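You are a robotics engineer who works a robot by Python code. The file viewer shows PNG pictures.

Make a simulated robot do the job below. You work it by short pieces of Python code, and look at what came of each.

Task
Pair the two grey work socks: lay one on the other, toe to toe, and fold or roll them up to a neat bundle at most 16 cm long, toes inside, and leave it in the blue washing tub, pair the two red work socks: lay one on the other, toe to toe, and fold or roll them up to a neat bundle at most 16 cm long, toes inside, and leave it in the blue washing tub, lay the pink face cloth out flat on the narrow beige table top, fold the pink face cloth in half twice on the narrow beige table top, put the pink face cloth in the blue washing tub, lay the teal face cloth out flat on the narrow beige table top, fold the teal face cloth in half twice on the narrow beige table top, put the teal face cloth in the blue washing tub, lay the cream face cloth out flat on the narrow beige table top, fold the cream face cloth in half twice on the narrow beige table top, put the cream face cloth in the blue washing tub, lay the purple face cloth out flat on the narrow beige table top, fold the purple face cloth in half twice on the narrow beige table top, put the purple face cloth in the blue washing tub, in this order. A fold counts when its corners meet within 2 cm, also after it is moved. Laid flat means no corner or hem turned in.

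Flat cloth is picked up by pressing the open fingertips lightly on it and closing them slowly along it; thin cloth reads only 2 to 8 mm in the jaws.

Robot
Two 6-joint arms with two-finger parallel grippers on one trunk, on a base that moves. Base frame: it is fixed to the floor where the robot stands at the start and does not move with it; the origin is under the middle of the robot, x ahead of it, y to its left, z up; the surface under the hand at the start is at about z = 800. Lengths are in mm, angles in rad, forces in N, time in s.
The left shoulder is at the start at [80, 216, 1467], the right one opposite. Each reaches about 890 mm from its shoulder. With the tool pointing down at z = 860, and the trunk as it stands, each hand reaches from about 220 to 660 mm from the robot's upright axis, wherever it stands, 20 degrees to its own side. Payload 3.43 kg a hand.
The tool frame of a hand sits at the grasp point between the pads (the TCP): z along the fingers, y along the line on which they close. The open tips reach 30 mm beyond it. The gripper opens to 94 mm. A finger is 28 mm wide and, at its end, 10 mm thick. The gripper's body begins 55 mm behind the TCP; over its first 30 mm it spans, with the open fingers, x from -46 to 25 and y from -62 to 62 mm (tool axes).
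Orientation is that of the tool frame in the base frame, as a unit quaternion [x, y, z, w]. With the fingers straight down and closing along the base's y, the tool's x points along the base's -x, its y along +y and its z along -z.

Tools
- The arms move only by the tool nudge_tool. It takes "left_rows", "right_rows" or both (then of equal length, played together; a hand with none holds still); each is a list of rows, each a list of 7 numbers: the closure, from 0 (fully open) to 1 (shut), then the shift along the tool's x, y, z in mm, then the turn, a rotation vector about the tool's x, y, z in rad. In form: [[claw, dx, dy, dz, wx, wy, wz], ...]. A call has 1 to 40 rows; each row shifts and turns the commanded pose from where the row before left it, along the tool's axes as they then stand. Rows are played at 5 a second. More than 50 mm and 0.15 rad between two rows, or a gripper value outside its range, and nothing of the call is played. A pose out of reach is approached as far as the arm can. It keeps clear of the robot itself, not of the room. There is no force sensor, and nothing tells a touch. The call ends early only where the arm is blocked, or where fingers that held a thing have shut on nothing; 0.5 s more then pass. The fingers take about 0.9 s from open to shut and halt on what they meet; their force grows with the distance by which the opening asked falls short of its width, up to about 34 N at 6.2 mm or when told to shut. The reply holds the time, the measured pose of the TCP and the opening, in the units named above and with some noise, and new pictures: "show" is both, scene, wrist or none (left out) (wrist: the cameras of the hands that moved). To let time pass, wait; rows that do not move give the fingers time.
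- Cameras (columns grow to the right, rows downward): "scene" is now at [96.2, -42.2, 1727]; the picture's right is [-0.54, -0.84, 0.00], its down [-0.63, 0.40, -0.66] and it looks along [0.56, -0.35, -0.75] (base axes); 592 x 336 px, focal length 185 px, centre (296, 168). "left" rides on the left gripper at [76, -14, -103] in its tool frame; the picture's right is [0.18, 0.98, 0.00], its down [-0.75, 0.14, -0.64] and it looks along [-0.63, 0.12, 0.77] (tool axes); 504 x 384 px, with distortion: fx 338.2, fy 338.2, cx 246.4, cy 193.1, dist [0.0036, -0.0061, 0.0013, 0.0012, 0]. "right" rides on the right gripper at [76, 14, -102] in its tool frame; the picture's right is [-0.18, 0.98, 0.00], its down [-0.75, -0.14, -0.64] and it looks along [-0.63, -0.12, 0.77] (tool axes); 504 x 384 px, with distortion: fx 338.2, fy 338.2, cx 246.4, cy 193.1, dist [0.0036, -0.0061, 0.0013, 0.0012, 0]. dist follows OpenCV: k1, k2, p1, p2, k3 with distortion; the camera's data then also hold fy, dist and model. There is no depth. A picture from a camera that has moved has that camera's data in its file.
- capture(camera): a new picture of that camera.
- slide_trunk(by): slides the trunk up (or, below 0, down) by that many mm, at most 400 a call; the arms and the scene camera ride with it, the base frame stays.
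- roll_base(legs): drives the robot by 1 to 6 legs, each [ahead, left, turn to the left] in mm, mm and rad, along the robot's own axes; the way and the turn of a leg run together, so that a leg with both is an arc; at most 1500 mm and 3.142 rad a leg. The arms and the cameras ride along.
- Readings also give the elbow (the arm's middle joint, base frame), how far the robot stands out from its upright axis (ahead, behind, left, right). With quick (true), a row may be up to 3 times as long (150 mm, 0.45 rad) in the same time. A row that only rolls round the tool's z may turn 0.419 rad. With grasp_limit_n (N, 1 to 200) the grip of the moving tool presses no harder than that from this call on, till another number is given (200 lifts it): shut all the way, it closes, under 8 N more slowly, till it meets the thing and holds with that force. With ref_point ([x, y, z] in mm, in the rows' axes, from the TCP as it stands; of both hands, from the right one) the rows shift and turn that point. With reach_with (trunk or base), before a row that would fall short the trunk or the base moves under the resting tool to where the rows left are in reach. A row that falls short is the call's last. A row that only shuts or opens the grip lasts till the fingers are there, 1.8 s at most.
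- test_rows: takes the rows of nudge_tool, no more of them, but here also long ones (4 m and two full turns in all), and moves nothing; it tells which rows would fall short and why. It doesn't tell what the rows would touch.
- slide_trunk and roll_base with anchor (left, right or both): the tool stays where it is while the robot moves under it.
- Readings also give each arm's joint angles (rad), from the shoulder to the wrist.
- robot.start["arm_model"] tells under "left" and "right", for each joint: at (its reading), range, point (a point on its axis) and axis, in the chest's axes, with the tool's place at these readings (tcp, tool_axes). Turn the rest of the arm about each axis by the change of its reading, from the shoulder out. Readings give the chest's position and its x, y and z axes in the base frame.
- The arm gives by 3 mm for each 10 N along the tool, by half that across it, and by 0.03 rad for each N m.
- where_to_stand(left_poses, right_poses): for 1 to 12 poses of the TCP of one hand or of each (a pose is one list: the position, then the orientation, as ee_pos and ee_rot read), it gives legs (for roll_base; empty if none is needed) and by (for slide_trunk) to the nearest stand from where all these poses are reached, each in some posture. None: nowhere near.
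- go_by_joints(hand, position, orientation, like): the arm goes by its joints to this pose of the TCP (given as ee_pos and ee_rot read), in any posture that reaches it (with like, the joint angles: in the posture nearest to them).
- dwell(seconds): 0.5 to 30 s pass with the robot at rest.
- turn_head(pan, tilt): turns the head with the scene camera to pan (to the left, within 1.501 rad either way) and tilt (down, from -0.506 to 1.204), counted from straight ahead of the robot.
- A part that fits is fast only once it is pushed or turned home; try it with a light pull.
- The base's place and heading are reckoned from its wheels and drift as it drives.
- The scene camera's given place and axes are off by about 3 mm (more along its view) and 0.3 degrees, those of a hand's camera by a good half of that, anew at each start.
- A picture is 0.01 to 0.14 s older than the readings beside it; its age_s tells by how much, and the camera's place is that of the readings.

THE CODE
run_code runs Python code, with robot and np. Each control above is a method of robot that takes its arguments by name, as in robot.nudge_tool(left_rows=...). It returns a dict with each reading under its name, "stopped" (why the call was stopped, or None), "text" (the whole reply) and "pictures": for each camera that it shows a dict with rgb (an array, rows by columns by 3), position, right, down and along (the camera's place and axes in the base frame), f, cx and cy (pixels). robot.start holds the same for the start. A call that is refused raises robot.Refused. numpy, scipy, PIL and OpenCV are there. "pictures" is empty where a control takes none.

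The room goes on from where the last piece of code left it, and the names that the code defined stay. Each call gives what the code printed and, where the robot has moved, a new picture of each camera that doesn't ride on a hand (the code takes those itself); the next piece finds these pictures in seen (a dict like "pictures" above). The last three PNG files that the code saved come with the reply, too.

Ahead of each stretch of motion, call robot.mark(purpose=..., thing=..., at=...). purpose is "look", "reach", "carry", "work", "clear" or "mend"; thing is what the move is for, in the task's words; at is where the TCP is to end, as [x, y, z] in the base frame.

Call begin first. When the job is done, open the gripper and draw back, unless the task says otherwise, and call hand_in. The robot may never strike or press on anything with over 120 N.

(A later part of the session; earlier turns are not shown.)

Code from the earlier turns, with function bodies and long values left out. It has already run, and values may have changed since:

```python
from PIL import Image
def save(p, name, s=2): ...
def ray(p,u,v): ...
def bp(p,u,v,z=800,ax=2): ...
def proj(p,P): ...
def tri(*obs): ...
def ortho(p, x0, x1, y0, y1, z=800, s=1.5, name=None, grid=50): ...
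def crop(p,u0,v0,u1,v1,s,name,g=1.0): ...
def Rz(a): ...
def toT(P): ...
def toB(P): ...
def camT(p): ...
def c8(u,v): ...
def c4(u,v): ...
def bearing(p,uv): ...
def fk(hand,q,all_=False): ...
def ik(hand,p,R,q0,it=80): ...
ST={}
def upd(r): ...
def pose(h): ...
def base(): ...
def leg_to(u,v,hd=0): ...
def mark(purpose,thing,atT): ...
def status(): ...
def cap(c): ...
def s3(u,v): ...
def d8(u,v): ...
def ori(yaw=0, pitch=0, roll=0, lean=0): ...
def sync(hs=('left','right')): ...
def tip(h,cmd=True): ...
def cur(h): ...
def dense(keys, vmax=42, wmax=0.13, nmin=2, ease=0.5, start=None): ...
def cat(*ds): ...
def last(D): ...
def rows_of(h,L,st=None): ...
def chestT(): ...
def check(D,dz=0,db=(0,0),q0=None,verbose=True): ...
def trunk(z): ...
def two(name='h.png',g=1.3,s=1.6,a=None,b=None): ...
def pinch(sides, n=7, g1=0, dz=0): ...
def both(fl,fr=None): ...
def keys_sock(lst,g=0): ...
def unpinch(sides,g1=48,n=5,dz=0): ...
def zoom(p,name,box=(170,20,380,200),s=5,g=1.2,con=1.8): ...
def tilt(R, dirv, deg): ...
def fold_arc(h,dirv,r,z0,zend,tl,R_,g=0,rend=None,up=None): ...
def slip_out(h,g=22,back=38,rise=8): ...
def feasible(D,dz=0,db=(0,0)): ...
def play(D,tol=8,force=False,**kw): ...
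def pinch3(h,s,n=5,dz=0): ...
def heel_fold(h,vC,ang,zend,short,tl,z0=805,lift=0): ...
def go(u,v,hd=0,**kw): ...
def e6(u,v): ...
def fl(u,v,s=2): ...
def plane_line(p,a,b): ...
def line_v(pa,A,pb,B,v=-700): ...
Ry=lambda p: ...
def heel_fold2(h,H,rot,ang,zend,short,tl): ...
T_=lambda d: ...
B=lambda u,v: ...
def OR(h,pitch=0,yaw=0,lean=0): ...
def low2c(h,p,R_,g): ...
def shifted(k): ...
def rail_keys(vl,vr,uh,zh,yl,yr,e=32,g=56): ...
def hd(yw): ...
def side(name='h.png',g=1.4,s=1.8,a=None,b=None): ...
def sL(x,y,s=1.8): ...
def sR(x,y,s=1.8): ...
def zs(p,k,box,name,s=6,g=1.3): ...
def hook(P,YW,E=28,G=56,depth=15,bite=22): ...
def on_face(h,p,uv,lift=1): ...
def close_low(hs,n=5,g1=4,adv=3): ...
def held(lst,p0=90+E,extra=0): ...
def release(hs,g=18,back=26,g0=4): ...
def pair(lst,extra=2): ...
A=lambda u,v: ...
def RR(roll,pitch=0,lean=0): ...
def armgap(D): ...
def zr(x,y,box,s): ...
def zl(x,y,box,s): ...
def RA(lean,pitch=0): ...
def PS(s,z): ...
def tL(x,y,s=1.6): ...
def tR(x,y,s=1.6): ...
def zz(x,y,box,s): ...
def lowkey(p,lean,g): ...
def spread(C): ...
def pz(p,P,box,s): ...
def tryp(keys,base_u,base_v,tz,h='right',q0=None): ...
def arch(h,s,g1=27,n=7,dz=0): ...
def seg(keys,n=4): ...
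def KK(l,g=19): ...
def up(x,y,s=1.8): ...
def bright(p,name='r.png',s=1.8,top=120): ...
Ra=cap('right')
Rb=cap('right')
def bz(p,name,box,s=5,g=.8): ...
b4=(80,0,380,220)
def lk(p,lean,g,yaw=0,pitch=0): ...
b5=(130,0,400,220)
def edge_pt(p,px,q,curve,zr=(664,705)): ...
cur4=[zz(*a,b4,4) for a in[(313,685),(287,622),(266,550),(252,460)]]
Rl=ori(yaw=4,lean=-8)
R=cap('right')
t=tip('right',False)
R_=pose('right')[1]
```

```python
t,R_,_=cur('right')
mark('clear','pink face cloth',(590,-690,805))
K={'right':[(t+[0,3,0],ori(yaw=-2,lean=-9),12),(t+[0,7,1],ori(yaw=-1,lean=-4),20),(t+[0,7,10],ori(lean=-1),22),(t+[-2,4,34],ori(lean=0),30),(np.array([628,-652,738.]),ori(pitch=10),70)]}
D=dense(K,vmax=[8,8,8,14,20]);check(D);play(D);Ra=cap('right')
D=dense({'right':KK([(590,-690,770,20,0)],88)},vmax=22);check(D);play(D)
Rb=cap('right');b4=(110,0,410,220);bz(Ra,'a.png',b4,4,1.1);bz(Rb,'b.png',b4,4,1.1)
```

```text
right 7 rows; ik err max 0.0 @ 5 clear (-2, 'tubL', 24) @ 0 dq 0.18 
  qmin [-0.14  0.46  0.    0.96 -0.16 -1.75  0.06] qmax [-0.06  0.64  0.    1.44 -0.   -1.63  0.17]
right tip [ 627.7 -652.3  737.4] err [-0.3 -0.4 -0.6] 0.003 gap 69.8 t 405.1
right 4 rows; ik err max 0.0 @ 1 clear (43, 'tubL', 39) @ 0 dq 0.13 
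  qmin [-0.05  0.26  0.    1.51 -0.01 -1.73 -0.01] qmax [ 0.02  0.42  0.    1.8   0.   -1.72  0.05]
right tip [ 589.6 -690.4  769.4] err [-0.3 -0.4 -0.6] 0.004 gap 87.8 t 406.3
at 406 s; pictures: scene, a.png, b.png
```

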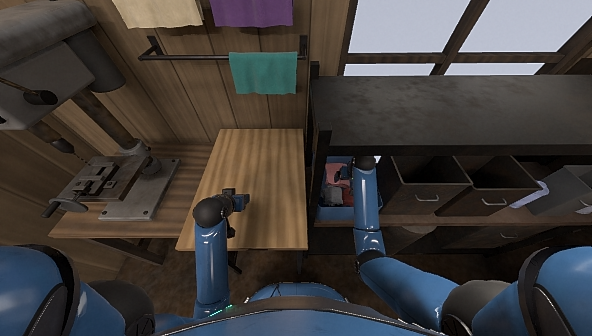

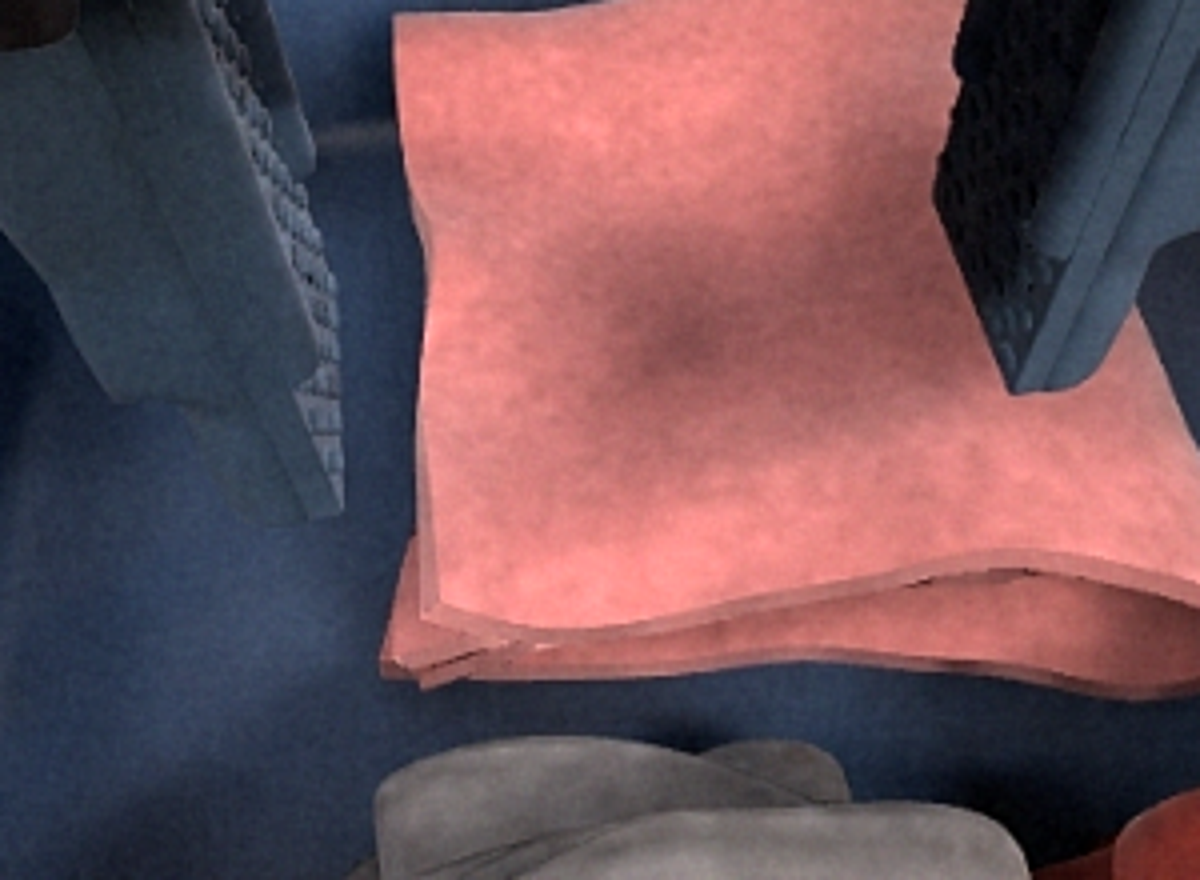

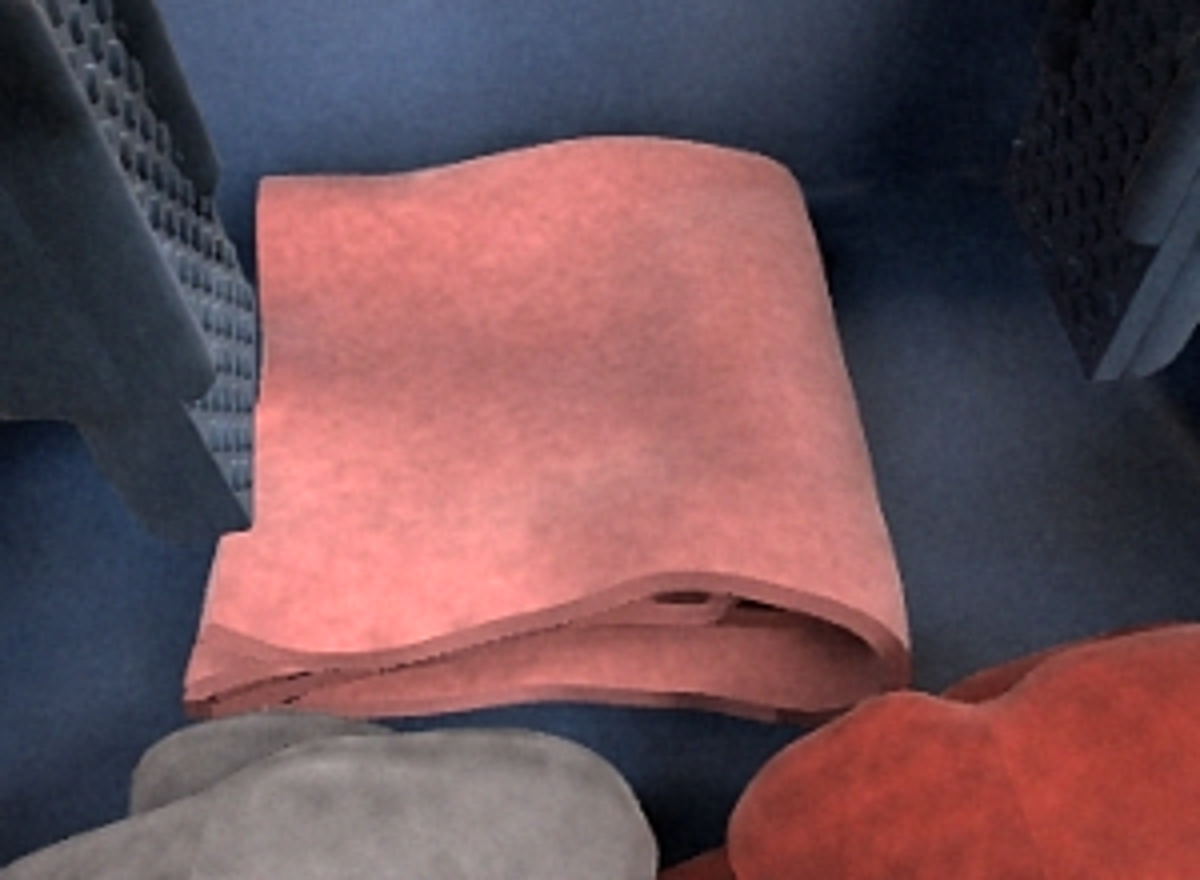

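```python
ba=(280,35,330,90);bb=(325,25,375,80)
A=Ra['rgb'][ba[1]:ba[3],ba[0]:ba[2]][::-1,::-1];B=Rb['rgb'][bb[1]:bb[3],bb[0]:bb[2]][::-1,::-1]
a=np.hstack([A,B]).astype(float);Image.fromarray((255*np.clip(a/np.percentile(a,99.5),0,1)).astype(np.uint8)).resize((1400,770),Image.BICUBIC).save('a.png')
print(tri((Ra,*zz(428,610,b4,4)),(Rb,*zz(205,632,b4,4))))
```

```text
(array([ 624.87293237, -621.75891541,  695.13244965]), [array([-0.3,  0.3]), array([ 0.3, -0.3])])
at 406 s; pictures: a.png
```

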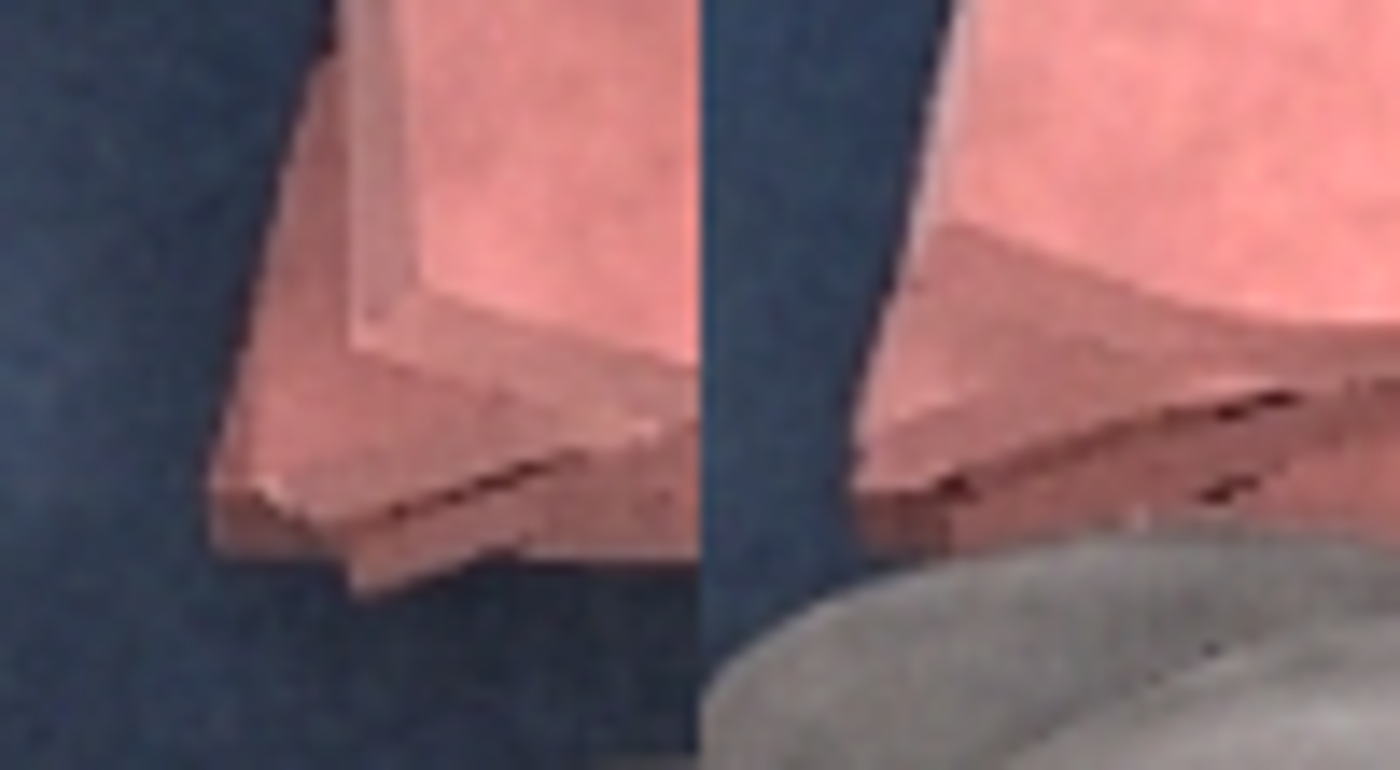

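```python
C=[bp(Ra,*zz(212,520,ba,14),667),bp(Ra,*zz(350,570,ba,14),673)]
X,e=tri((Ra,*zz(275,495,ba,14)),(Rb,*zz(160,465,bb,14)));print(e);C.append(X)
X,e=tri((Ra,*zz(385,315,ba,14)),(Rb,*zz(225,255,bb,14)));print(e);C.append(X)
for c in C:print(c.round(1))
spread(C)
print([bp(Rb,*zz(*a,b4,4),z).round() for a,z in(((260,180),693),((790,175),690),((908,660),680),((680,580),702))])
```

```text
[array([ 0.2, -0.3]), array([-0.2,  0.2])]
[array([-0.1,  0. ]), array([ 0.1, -0.1])]
[ 633.7 -611.2  667. ]
[ 627.2 -617.5  673. ]
[ 626.8 -615.5  680.2]
[ 624.4 -621.9  695.8]
xy
 [[ 0.  9.  8. 14.]
 [ 9.  0.  2.  5.]
 [ 8.  2.  0.  7.]
 [14.  5.  7.  0.]] 
3d
 [[ 0. 11. 15. 32.]
 [11.  0.  7. 23.]
 [15.  7.  0. 17.]
 [32. 23. 17.  0.]]
[array([ 760., -620.,  693.]), array([ 733., -745.,  690.]), array([ 607., -730.,  680.]), array([ 613., -695.,  702.])]
at 406 s; pictures: none, as the robot has not moved
```

```python
import inspect, linecache
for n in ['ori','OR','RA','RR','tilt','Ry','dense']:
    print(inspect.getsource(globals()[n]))
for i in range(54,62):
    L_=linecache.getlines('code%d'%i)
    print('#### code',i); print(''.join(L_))
status()
```

```text
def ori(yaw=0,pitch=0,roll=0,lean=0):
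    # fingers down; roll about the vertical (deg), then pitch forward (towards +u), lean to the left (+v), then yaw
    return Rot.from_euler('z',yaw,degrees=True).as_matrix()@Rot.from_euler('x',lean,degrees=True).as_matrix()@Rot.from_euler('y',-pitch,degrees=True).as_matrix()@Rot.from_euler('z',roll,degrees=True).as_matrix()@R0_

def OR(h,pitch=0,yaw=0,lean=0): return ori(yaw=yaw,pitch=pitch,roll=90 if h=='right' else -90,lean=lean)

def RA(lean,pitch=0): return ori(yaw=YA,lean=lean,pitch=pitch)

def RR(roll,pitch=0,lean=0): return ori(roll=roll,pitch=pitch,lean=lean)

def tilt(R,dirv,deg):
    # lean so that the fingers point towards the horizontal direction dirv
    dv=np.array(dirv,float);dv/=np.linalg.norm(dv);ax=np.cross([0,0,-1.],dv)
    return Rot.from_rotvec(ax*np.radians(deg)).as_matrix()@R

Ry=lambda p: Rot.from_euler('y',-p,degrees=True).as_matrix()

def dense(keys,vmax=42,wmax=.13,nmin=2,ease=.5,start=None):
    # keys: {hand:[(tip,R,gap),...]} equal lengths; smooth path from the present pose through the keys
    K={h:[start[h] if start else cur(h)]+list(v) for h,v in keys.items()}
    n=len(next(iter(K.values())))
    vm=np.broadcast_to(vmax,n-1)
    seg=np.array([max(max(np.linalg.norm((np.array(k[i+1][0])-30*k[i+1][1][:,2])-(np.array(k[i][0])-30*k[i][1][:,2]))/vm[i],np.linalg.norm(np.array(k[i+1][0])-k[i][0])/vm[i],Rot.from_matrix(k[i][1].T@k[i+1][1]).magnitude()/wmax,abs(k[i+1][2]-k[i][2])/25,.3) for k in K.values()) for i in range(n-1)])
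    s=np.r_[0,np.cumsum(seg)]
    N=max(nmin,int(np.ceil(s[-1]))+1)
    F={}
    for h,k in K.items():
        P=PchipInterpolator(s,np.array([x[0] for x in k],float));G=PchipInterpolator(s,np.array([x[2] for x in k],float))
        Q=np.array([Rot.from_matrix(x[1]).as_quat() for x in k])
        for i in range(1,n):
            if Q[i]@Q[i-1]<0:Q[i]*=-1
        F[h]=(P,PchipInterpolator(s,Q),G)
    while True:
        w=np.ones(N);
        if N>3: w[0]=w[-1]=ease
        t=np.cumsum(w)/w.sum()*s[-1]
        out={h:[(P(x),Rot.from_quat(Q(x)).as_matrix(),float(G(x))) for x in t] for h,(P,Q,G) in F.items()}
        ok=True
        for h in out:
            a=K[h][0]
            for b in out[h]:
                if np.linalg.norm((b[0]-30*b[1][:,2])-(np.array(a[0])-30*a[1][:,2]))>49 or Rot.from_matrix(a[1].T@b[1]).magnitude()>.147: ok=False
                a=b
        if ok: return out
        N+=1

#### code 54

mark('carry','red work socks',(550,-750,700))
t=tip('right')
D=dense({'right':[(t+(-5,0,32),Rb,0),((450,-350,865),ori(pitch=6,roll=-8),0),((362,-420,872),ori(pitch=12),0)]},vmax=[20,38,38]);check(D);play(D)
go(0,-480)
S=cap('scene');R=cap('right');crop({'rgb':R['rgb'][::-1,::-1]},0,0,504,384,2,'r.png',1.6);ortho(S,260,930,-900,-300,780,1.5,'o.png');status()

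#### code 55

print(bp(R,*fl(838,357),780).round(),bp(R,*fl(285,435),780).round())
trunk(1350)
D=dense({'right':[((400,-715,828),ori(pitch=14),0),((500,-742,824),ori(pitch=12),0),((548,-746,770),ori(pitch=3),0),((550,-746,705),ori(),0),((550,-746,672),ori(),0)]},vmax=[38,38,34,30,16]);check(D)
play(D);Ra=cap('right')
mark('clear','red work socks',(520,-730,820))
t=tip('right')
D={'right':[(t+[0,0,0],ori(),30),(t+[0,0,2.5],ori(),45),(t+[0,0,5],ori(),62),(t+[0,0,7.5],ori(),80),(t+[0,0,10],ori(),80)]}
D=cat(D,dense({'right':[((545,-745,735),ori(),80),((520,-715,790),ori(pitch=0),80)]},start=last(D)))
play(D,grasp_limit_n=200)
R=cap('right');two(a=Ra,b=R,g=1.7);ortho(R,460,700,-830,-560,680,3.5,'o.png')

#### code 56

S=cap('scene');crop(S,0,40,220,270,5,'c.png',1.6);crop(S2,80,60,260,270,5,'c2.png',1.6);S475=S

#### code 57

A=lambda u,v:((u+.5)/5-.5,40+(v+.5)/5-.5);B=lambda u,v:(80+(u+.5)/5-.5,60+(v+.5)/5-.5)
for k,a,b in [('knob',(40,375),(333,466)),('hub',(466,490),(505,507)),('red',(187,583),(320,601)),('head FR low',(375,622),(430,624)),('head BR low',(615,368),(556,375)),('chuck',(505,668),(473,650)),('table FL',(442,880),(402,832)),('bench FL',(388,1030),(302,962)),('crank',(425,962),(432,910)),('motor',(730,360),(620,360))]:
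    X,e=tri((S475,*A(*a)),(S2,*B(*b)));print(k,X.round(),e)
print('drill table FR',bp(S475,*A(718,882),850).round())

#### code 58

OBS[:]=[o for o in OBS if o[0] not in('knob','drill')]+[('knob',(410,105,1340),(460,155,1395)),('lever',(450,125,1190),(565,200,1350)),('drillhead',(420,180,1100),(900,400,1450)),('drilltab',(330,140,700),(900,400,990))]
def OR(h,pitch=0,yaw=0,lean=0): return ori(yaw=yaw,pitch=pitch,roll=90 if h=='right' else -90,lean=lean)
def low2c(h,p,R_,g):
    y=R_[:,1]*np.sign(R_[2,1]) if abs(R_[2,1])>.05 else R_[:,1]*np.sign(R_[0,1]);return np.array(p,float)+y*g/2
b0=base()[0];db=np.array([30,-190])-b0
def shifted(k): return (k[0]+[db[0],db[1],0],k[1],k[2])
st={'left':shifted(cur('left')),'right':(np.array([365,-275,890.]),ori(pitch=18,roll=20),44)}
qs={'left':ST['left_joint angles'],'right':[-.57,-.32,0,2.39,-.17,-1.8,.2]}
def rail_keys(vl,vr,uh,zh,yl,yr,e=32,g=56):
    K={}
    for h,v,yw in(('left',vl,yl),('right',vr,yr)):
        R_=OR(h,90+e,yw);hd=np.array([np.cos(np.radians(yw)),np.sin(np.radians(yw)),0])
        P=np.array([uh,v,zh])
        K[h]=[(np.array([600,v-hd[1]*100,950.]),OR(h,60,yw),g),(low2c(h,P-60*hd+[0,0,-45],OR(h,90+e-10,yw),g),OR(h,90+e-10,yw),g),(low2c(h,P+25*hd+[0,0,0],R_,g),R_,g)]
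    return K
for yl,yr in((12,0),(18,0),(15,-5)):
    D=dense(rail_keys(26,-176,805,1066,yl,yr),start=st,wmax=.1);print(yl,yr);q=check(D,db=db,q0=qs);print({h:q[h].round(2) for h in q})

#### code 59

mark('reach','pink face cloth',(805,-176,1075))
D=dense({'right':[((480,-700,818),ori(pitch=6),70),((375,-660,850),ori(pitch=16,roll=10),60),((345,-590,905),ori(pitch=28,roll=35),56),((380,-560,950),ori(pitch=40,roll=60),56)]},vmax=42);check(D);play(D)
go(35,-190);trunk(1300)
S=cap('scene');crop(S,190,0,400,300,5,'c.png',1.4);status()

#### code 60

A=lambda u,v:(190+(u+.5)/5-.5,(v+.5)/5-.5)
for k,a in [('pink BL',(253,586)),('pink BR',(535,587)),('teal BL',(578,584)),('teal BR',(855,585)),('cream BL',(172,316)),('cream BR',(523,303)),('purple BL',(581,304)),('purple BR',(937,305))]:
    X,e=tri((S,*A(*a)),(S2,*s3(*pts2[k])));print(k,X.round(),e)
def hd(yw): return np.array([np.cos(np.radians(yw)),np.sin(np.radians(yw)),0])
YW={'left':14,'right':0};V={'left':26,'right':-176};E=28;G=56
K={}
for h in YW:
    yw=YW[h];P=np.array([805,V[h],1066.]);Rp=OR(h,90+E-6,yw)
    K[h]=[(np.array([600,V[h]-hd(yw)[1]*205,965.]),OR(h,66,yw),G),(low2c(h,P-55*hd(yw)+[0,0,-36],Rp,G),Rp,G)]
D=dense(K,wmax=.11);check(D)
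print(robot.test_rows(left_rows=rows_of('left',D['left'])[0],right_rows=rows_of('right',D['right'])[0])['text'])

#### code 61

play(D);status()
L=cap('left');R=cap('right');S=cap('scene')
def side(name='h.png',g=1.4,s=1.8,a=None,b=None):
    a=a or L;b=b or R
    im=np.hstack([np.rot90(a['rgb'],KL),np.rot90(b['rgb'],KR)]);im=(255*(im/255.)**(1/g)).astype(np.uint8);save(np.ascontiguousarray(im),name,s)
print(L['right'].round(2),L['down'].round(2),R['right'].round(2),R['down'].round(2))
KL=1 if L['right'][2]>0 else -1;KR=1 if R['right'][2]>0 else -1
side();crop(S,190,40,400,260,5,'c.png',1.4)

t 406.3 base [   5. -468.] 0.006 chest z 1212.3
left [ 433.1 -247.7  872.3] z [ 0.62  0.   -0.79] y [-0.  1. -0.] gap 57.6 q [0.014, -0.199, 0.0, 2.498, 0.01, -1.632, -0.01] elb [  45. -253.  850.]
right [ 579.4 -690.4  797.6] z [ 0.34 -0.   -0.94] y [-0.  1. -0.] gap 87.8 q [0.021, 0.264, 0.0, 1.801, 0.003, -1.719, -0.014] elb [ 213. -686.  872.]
at 406 s; pictures: none, as the robot has not moved
```

```python
b0=base()[0]
def sh(k,d): return (k[0]+np.array(d,float),k[1],k[2])
for dz in (60,88):
    st={'right':sh(cur('right'),(0,0,dz))}
    D=dense({'right':[((490,-680,868),ori(pitch=34),70),((390,-660,875),ori(pitch=33,roll=15),60),((375,-590,910),ori(pitch=36,roll=40),56),((395,-560,950),ori(pitch=44,roll=65),56)]},start=st)
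    print(dz);check({'right':[st['right']]},dz=dz);check(D,dz=dz)
print(pose('right')[0], OR('right',118)[:,0].round(2), OR('left',118)[:,0].round(2))
```

```text
60
right 1 rows; ik err max 0.0 @ 0 clear (22, 'topshelf', 17) @ 0 dq 0 
  qmin [ 0.02  0.26  0.    1.8   0.   -1.72 -0.01] qmax [ 0.02  0.26  0.    1.8   0.   -1.72 -0.01]
right 14 rows; ik err max 27.0 @ 13 clear (15, 'topshelf', 17) @ 1 dq 0.19 
  qmin [-0.69 -0.39  0.    1.92 -0.47 -1.76 -0.68] qmax [ 0.02  0.19  0.    2.57  0.01 -1.6   0.01]
88
right 1 rows; ik err max 0.0 @ 0 clear (-6, 'topshelf', 17) @ 0 dq 0 
  qmin [ 0.02  0.26  0.    1.8   0.   -1.72 -0.01] qmax [ 0.02  0.26  0.    1.8   0.   -1.72 -0.01]
right 13 rows; ik err max 2.4 @ 12 clear (-2, 'topshelf', 17) @ 0 dq 0.18 
  qmin [-0.69 -0.43  0.    1.92 -0.46 -1.67 -0.62] qmax [ 0.02  0.17  0.    2.57  0.01 -1.49  0.01]
[ 579.42684721 -690.37735242  797.6       ] [ 0. -1. -0.] [ 0.  1. -0.]
at 406 s; pictures: none, as the robot has not moved
```

```python
D=dense({'right':[((565,-688,825),ori(pitch=28),75),((480,-680,840),ori(pitch=34),66),((395,-650,830),ori(pitch=32,roll=20),58),((385,-590,835),ori(pitch=36,roll=50),56)]});q=check(D)
D2=dense({'right':[((565,-688,825),ori(pitch=26),75),((480,-680,850),ori(pitch=30,roll=5),66),((385,-650,870),ori(pitch=30,roll=25),58),((380,-575,915),ori(pitch=40,roll=60),56)]});q2=check(D2,dz=88)
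db=np.array([35,-190])-b0
for nm,Dx,dz,qq in(('a',D,88,q),('b',D2,0,q2)):
  st={'left':sh(cur('left'),(*db,88)),'right':sh(Dx['right'][-1],(*db,dz))}
  for YW in({'left':0,'right':-12},{'left':-2,'right':-20},{'left':-5,'right':12},{'left':0,'right':0}):
    V={'left':-252,'right':-457};E=28;G=56;K={}
    for h in YW:
        yw=YW[h];P=np.array([808,V[h],1066.]);Rp=OR(h,90+E-6,yw)
        K[h]=[(np.array([600,V[h]-hd(yw)[1]*205,965.]),OR(h,66,yw),G),(low2c(h,P-55*hd(yw)+[0,0,-36],Rp,G),Rp,G)]
        K[h]+=hook({h:P},YW)[h]
    Dk=dense(K,wmax=.11,start=st);print(nm,YW);check(Dk,dz=88,db=db,q0={'left':ST['left_joint angles'],'right':qq['right']});
  break
```

```text
right 13 rows; ik err max 5.6 @ 9 clear (38, 'topshelf', 17) @ 2 dq 0.16 
  qmin [-0.51 -0.34  0.    1.89 -0.3  -1.76 -0.47] qmax [ 0.02  0.24  0.    2.57  0.01 -1.67  0.01]
right 13 rows; ik err max 0.0 @ 0 clear (28, 'topshelf', 17) @ 2 dq 0.17 
  qmin [-0.63 -0.4   0.    1.7  -0.39 -1.59 -0.53] qmax [ 0.02  0.17  0.    2.54  0.01 -1.49 -0.01]
a {'left': 0, 'right': -12}
left 31 rows; ik err max 0.0 @ 22 clear (57, 'drilltab', 30) @ 0 dq 0.27 
  qmin [-0.8  -0.2   0.    0.85 -2.46 -1.62 -0.82] qmax [-0.04  0.64  0.    2.5  -0.02 -0.63  0.77]
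right 31 rows; ik err max 0.1 @ 0 clear (31, 'post', 32) @ 18 dq 0.55 
  qmin [-0.49 -0.33  0.    1.28 -2.73 -1.66 -1.22] qmax [ 0.02  0.39  0.    2.57 -0.26 -0.24  1.1 ]
a {'left': -2, 'right': -20}
left 31 rows; ik err max 0.0 @ 22 clear (57, 'drilltab', 30) @ 0 dq 0.28 
  qmin [-0.77 -0.2   0.    0.88 -2.49 -1.62 -0.87] qmax [-0.04  0.62  0.    2.5  -0.02 -0.57  0.82]
right 31 rows; ik err max 0.0 @ 22 clear (55, 'post2', 39) @ 29 dq 0.31 
  qmin [-0.51 -0.33  0.    1.24 -2.45 -1.67 -0.94] qmax [-0.04  0.42  0.    2.56 -0.3  -0.48  0.77]
a {'left': -5, 'right': 12}
left 32 rows; ik err max 0.0 @ 22 clear (55, 'drilltab', 30) @ 0 dq 0.31 
  qmin [-0.73 -0.21  0.    0.91 -2.55 -1.62 -0.95] qmax [-0.03  0.6   0.    2.5  -0.01 -0.49  0.89]
right 32 rows; ik err max 179.8 @ 29 clear (-47, 'post', 17) @ 23 dq 0.3 
  qmin [-0.45 -0.36  0.    1.23 -0.26 -1.65 -3.  ] qmax [ 0.47  0.42  0.    2.57  2.44 -0.48 -0.55]
a {'left': 0, 'right': 0}
left 31 rows; ik err max 0.0 @ 22 clear (57, 'drilltab', 30) @ 0 dq 0.27 
  qmin [-0.8  -0.2   0.    0.85 -2.46 -1.62 -0.82] qmax [-0.04  0.64  0.    2.5  -0.02 -0.63  0.77]
right 31 rows; ik err max 281.2 @ 28 clear (-22, 'post', 32) @ 14 dq 0.85 
  qmin [-0.47 -0.34  0.    1.31 -0.27 -1.66 -3.  ] qmax [ 0.19  0.38  0.    2.57  2.86 -0.14 -0.53]
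at 406 s; pictures: none, as the robot has not moved
```

```python
mark('clear','pink face cloth',(395,-590,835))
D=dense({'right':[((565,-688,825),ori(pitch=28),75),((480,-680,836),ori(pitch=33),66),((400,-645,822),ori(pitch=29,roll=20),58),((392,-590,818),ori(pitch=32,roll=50),56)]});q=check(D)
if feasible(D)<1.5:
    play(D)
    mark('reach','teal face cloth',(790,-457,1066))
    trunk(1300);go(33,-190);status()
    S=cap('scene');crop(S,230,0,440,300,5,'c.png',1.4)
```

```text
right 13 rows; ik err max 0.0 @ 3 clear (40, 'topshelf', 17) @ 2 dq 0.15 
  qmin [-0.46 -0.29  0.    1.89 -0.24 -1.76 -0.5 ] qmax [ 0.02  0.24  0.    2.53  0.01 -1.71  0.01]
right tip [ 392.5 -590.3  817.2] err [ 0.6 -0.3 -0.7] 0.007 gap 56.2 t 409.3
STOPPED: stopped in leg 1: the robot was blocked (the scanner: something stands in an arm's way); the commanded pose is now the measured one
base (array([   3.22535074, -415.80591279]), 0.010000000000000009) t 415.4
t 415.4 base [   3. -416.] 0.01 chest z 1299.7
left [ 437.3 -193.6  960.3] z [ 0.62  0.   -0.79] y [-0.  1. -0.] gap 57.6 q [0.014, -0.197, 0.0, 2.499, 0.01, -1.634, -0.01] elb [  49. -199.  937.]
right [ 380.7 -536.4  930.4] z [ 0.53 -0.   -0.85] y [-0.65  0.65 -0.4 ] gap 56.2 q [-0.461, -0.288, 0.0, 2.508, -0.243, -1.71, -0.497] elb [  26. -660.  942.]
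at 415 s; pictures: scene, c.png
```

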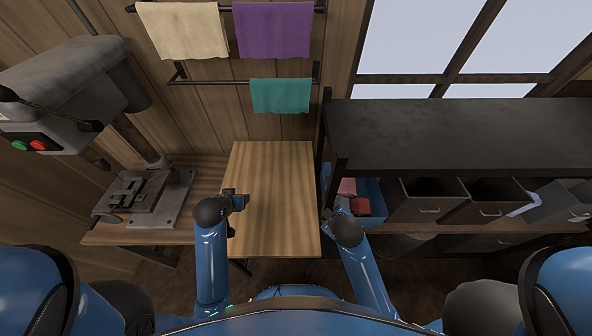

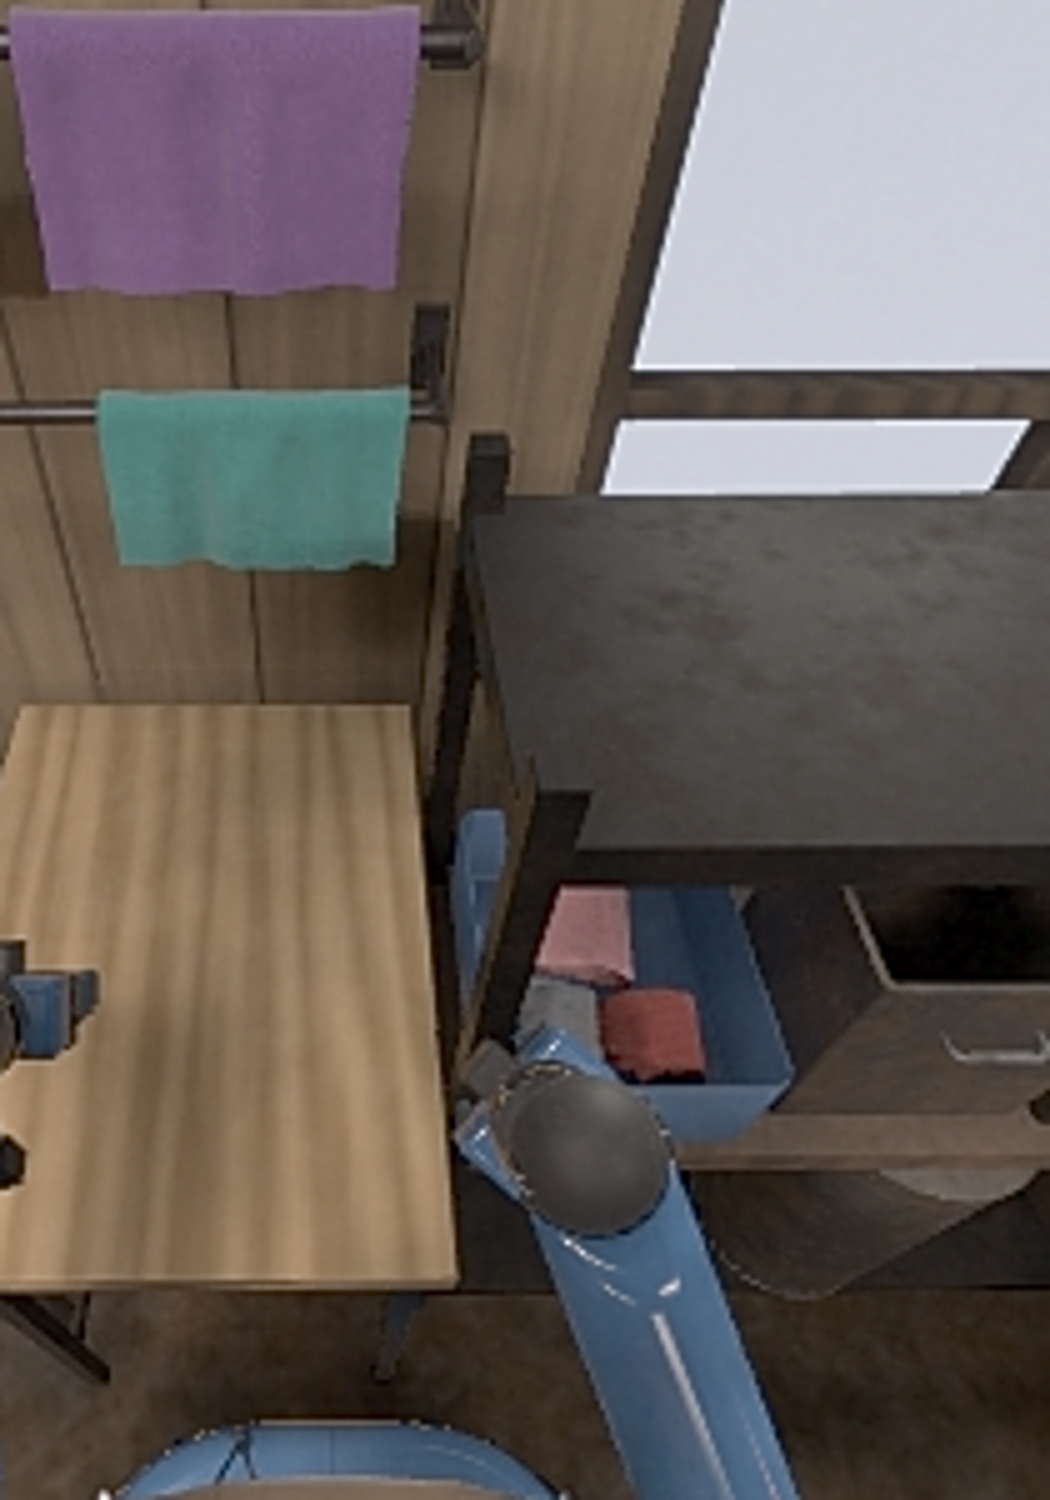

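```python
mark('mend','teal face cloth',(410,-315,930))
l=leg_to(33,-190,0)
r=upd(robot.roll_base(legs=[[-24,55,0],[l[0]+24,l[1]-55,l[2]]]));sync();status()
S=cap('scene');crop(S,230,0,440,300,5,'c.png',1.4)
```

```text
STOPPED: stopped in leg 2: the robot was blocked (the scanner: something stands in the base's way); the commanded pose is now the measured one
t 421.8 base [  31. -205.] -0.003 chest z 1299.7
left [466.1  11.4 960.3] z [ 0.62 -0.   -0.79] y [ 0.  1. -0.] gap 57.6 q [0.014, -0.197, 0.0, 2.499, 0.01, -1.634, -0.01] elb [ 78.   9. 937.]
right [ 406.3 -330.9  930.4] z [ 0.53 -0.   -0.85] y [-0.64  0.65 -0.4 ] gap 56.2 q [-0.461, -0.288, 0.0, 2.508, -0.243, -1.71, -0.499] elb [  51. -452.  942.]
at 422 s; pictures: scene, c.png
```

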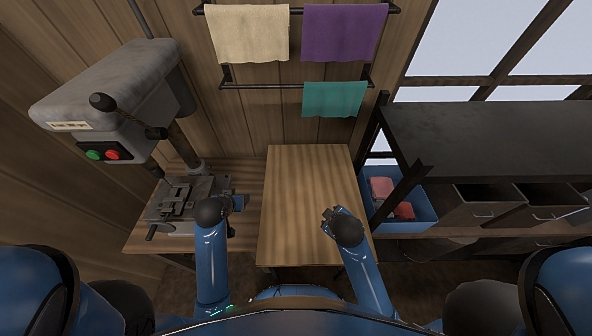

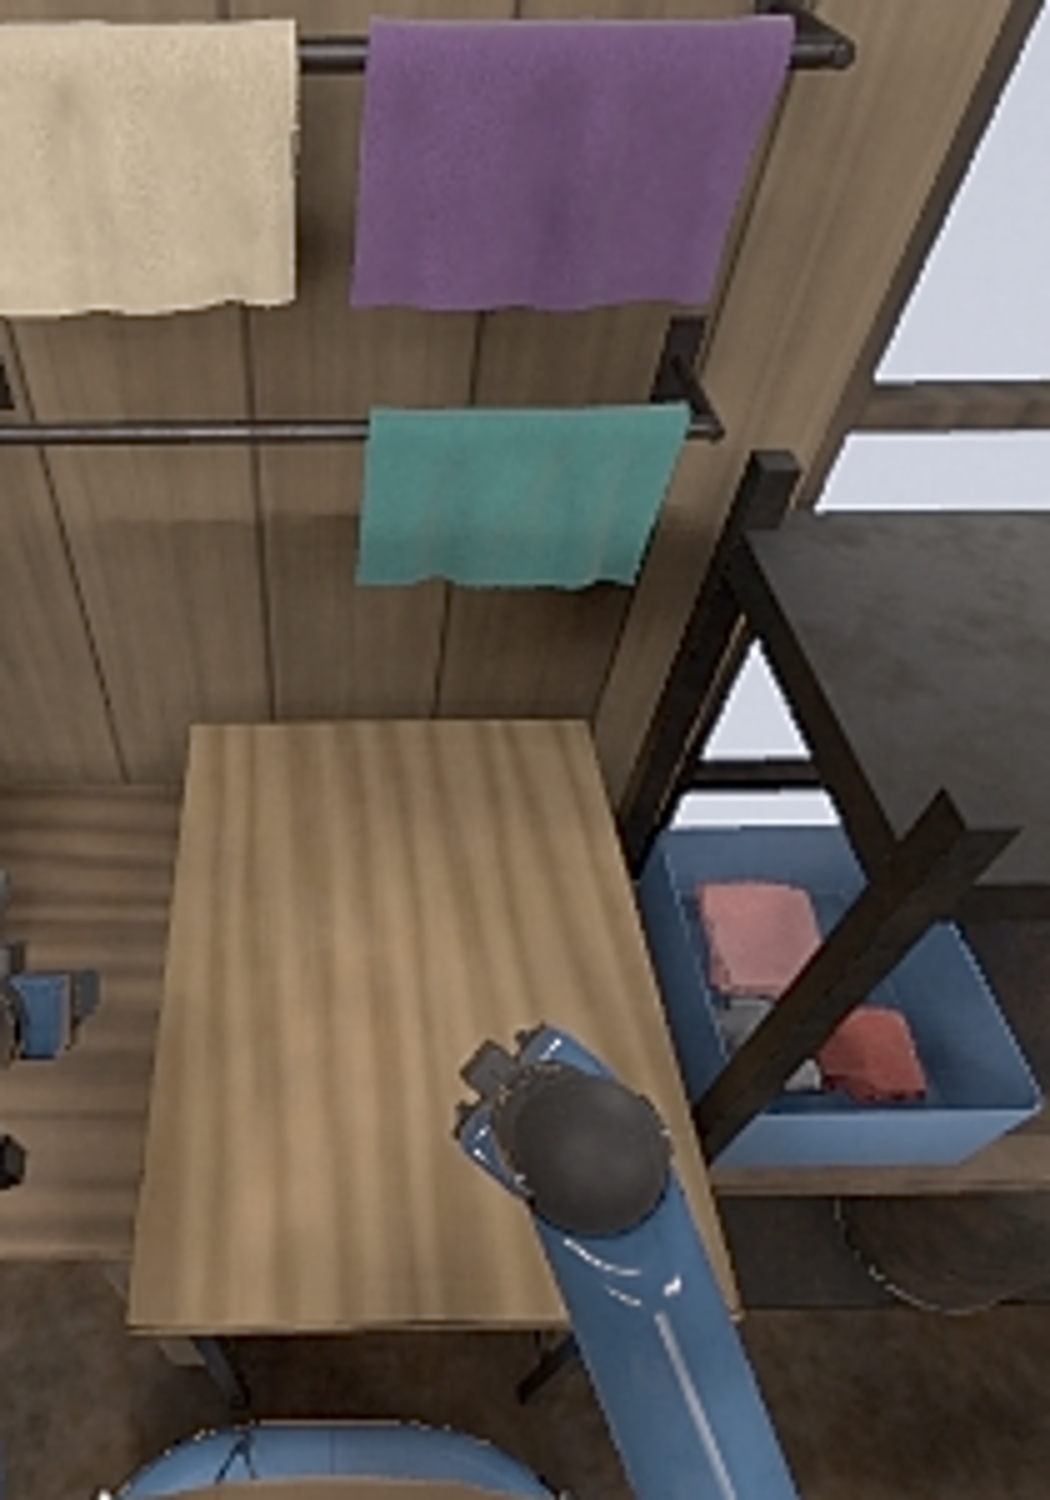

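```python
A=lambda u,v:(230+(u+.5)/5-.5,(v+.5)/5-.5)
for nm,q in(('FL',(129,1326)),('FR',(742,1316)),('BL',(190,724)),('BR',(586,720))): print(nm,bp(S,*A(*q),800).round())
for nm,q in(('tealBL',(357,583)),('tealBR',(634,582)),('purBL',(351,304)),('purBR',(707,303))): print(nm,bp(S,*A(*q),808 if nm[0]=='t' else 798,0).round())
ortho(S,250,950,-560,0,800,1.5,'o.png')
YW={'left':-4,'right':-18};V={'left':-252,'right':-457};E=28;G=56;K={}
for h in YW:
    yw=YW[h];P=np.array([808,V[h],1066.]);Rp=OR(h,90+E-6,yw)
    K[h]=[(np.array([600,V[h]-hd(yw)[1]*205+(50 if h=='left' else 0),965.]),OR(h,66,yw),G),(low2c(h,P-55*hd(yw)+[0,0,-36],Rp,G),Rp,G)]
Dk=dense(K,wmax=.11);check(Dk);print(armgap(Dk))
Dh=dense(hook({h:(808,V[h],1066) for h in YW},YW),start=last(Dk),vmax=[25,18,12,12]);DD=cat(Dk,Dh);check(DD);print(armgap(DD))
print(robot.test_rows(left_rows=rows_of('left',DD['left'])[0],right_rows=rows_of('right',DD['right'])[0])['text'])
```

```text
FL [281. -57. 800.]
FR [ 286. -511.  800.]
BL [909. -45. 800.]
BR [ 914. -505.  800.]
tealBL [ 808. -231. 1068.]
tealBR [ 808. -470. 1068.]
purBL [ 798. -222. 1295.]
purBR [ 798. -458. 1296.]
left 28 rows; ik err max 0.0 @ 27 clear (69, 'drilltab', 30) @ 0 dq 0.41 
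  qmin [-0.6  -0.21  0.    1.33 -2.18 -1.62 -1.05] qmax [-0.01  0.35  0.    2.5  -0.   -0.45  0.49]
right 28 rows; ik err max 0.0 @ 0 clear (63, 'post', 32) @ 20 dq 0.37 
  qmin [-0.46 -0.28  0.    1.53 -2.11 -1.71 -0.96] qmax [-0.12  0.21  0.    2.5  -0.25 -0.45  0.42]
(44, 27)
left 36 rows; ik err max 0.0 @ 29 clear (69, 'drilltab', 30) @ 0 dq 0.41 
  qmin [-0.6  -0.21  0.    0.94 -2.54 -1.62 -1.05] qmax [-0.01  0.59  0.    2.5  -0.   -0.45  0.88]
right 36 rows; ik err max 0.0 @ 29 clear (54, 'post2', 39) @ 31 dq 0.37 
  qmin [-0.46 -0.28  0.    1.22 -2.48 -1.71 -0.96] qmax [-0.06  0.42  0.    2.5  -0.25 -0.45  0.8 ]
(44, 27)
every row is in reach
at 422 s; pictures: scene, o.png
```

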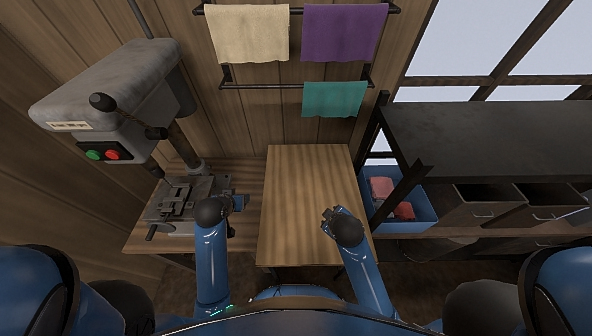

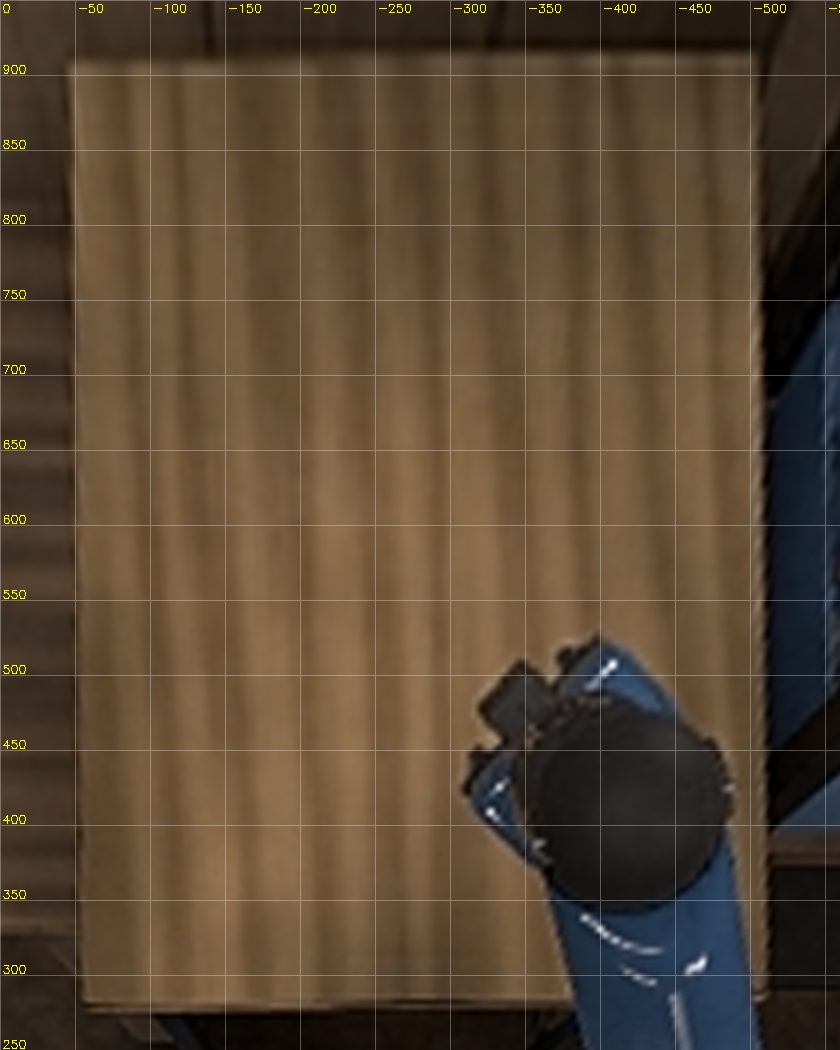

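```python
V={'left':-250,'right':-453};K={}
for h in YW:
    yw=YW[h];P=np.array([808,V[h],1066.]);Rp=OR(h,90+E-6,yw)
    K[h]=[(np.array([600,V[h]-hd(yw)[1]*205+(50 if h=='left' else 0),965.]),OR(h,66,yw),G),(low2c(h,P-55*hd(yw)+[0,0,-36],Rp,G),Rp,G)]
Dk=dense(K,wmax=.12);check(Dk)
mark('reach','teal face cloth',(790,-453,1080))
play(Dk);L=cap('left');R=cap('right');S=cap('scene');side();crop(S,280,60,400,180,8,'c.png',1.4)
```

```text
left 28 rows; ik err max 0.0 @ 27 clear (69, 'drilltab', 30) @ 0 dq 0.41 
  qmin [-0.59 -0.21  0.    1.33 -2.18 -1.62 -1.06] qmax [-0.01  0.35  0.    2.5  -0.   -0.45  0.5 ]
right 28 rows; ik err max 0.0 @ 0 clear (67, 'post', 32) @ 20 dq 0.36 
  qmin [-0.46 -0.28  0.    1.52 -2.1  -1.71 -0.95] qmax [-0.13  0.21  0.    2.5  -0.25 -0.46  0.41]
left tip [ 742.8 -245.3 1056.7] err [0.1 0.1 0.8] 0.003 gap 57.6 t 428.5
right tip [ 746.6 -431.4 1055.4] err [ 0.8  1.2 -0.5] 0.005 gap 56.2 t 428.5
at 429 s; pictures: scene, h.png, c.png
```

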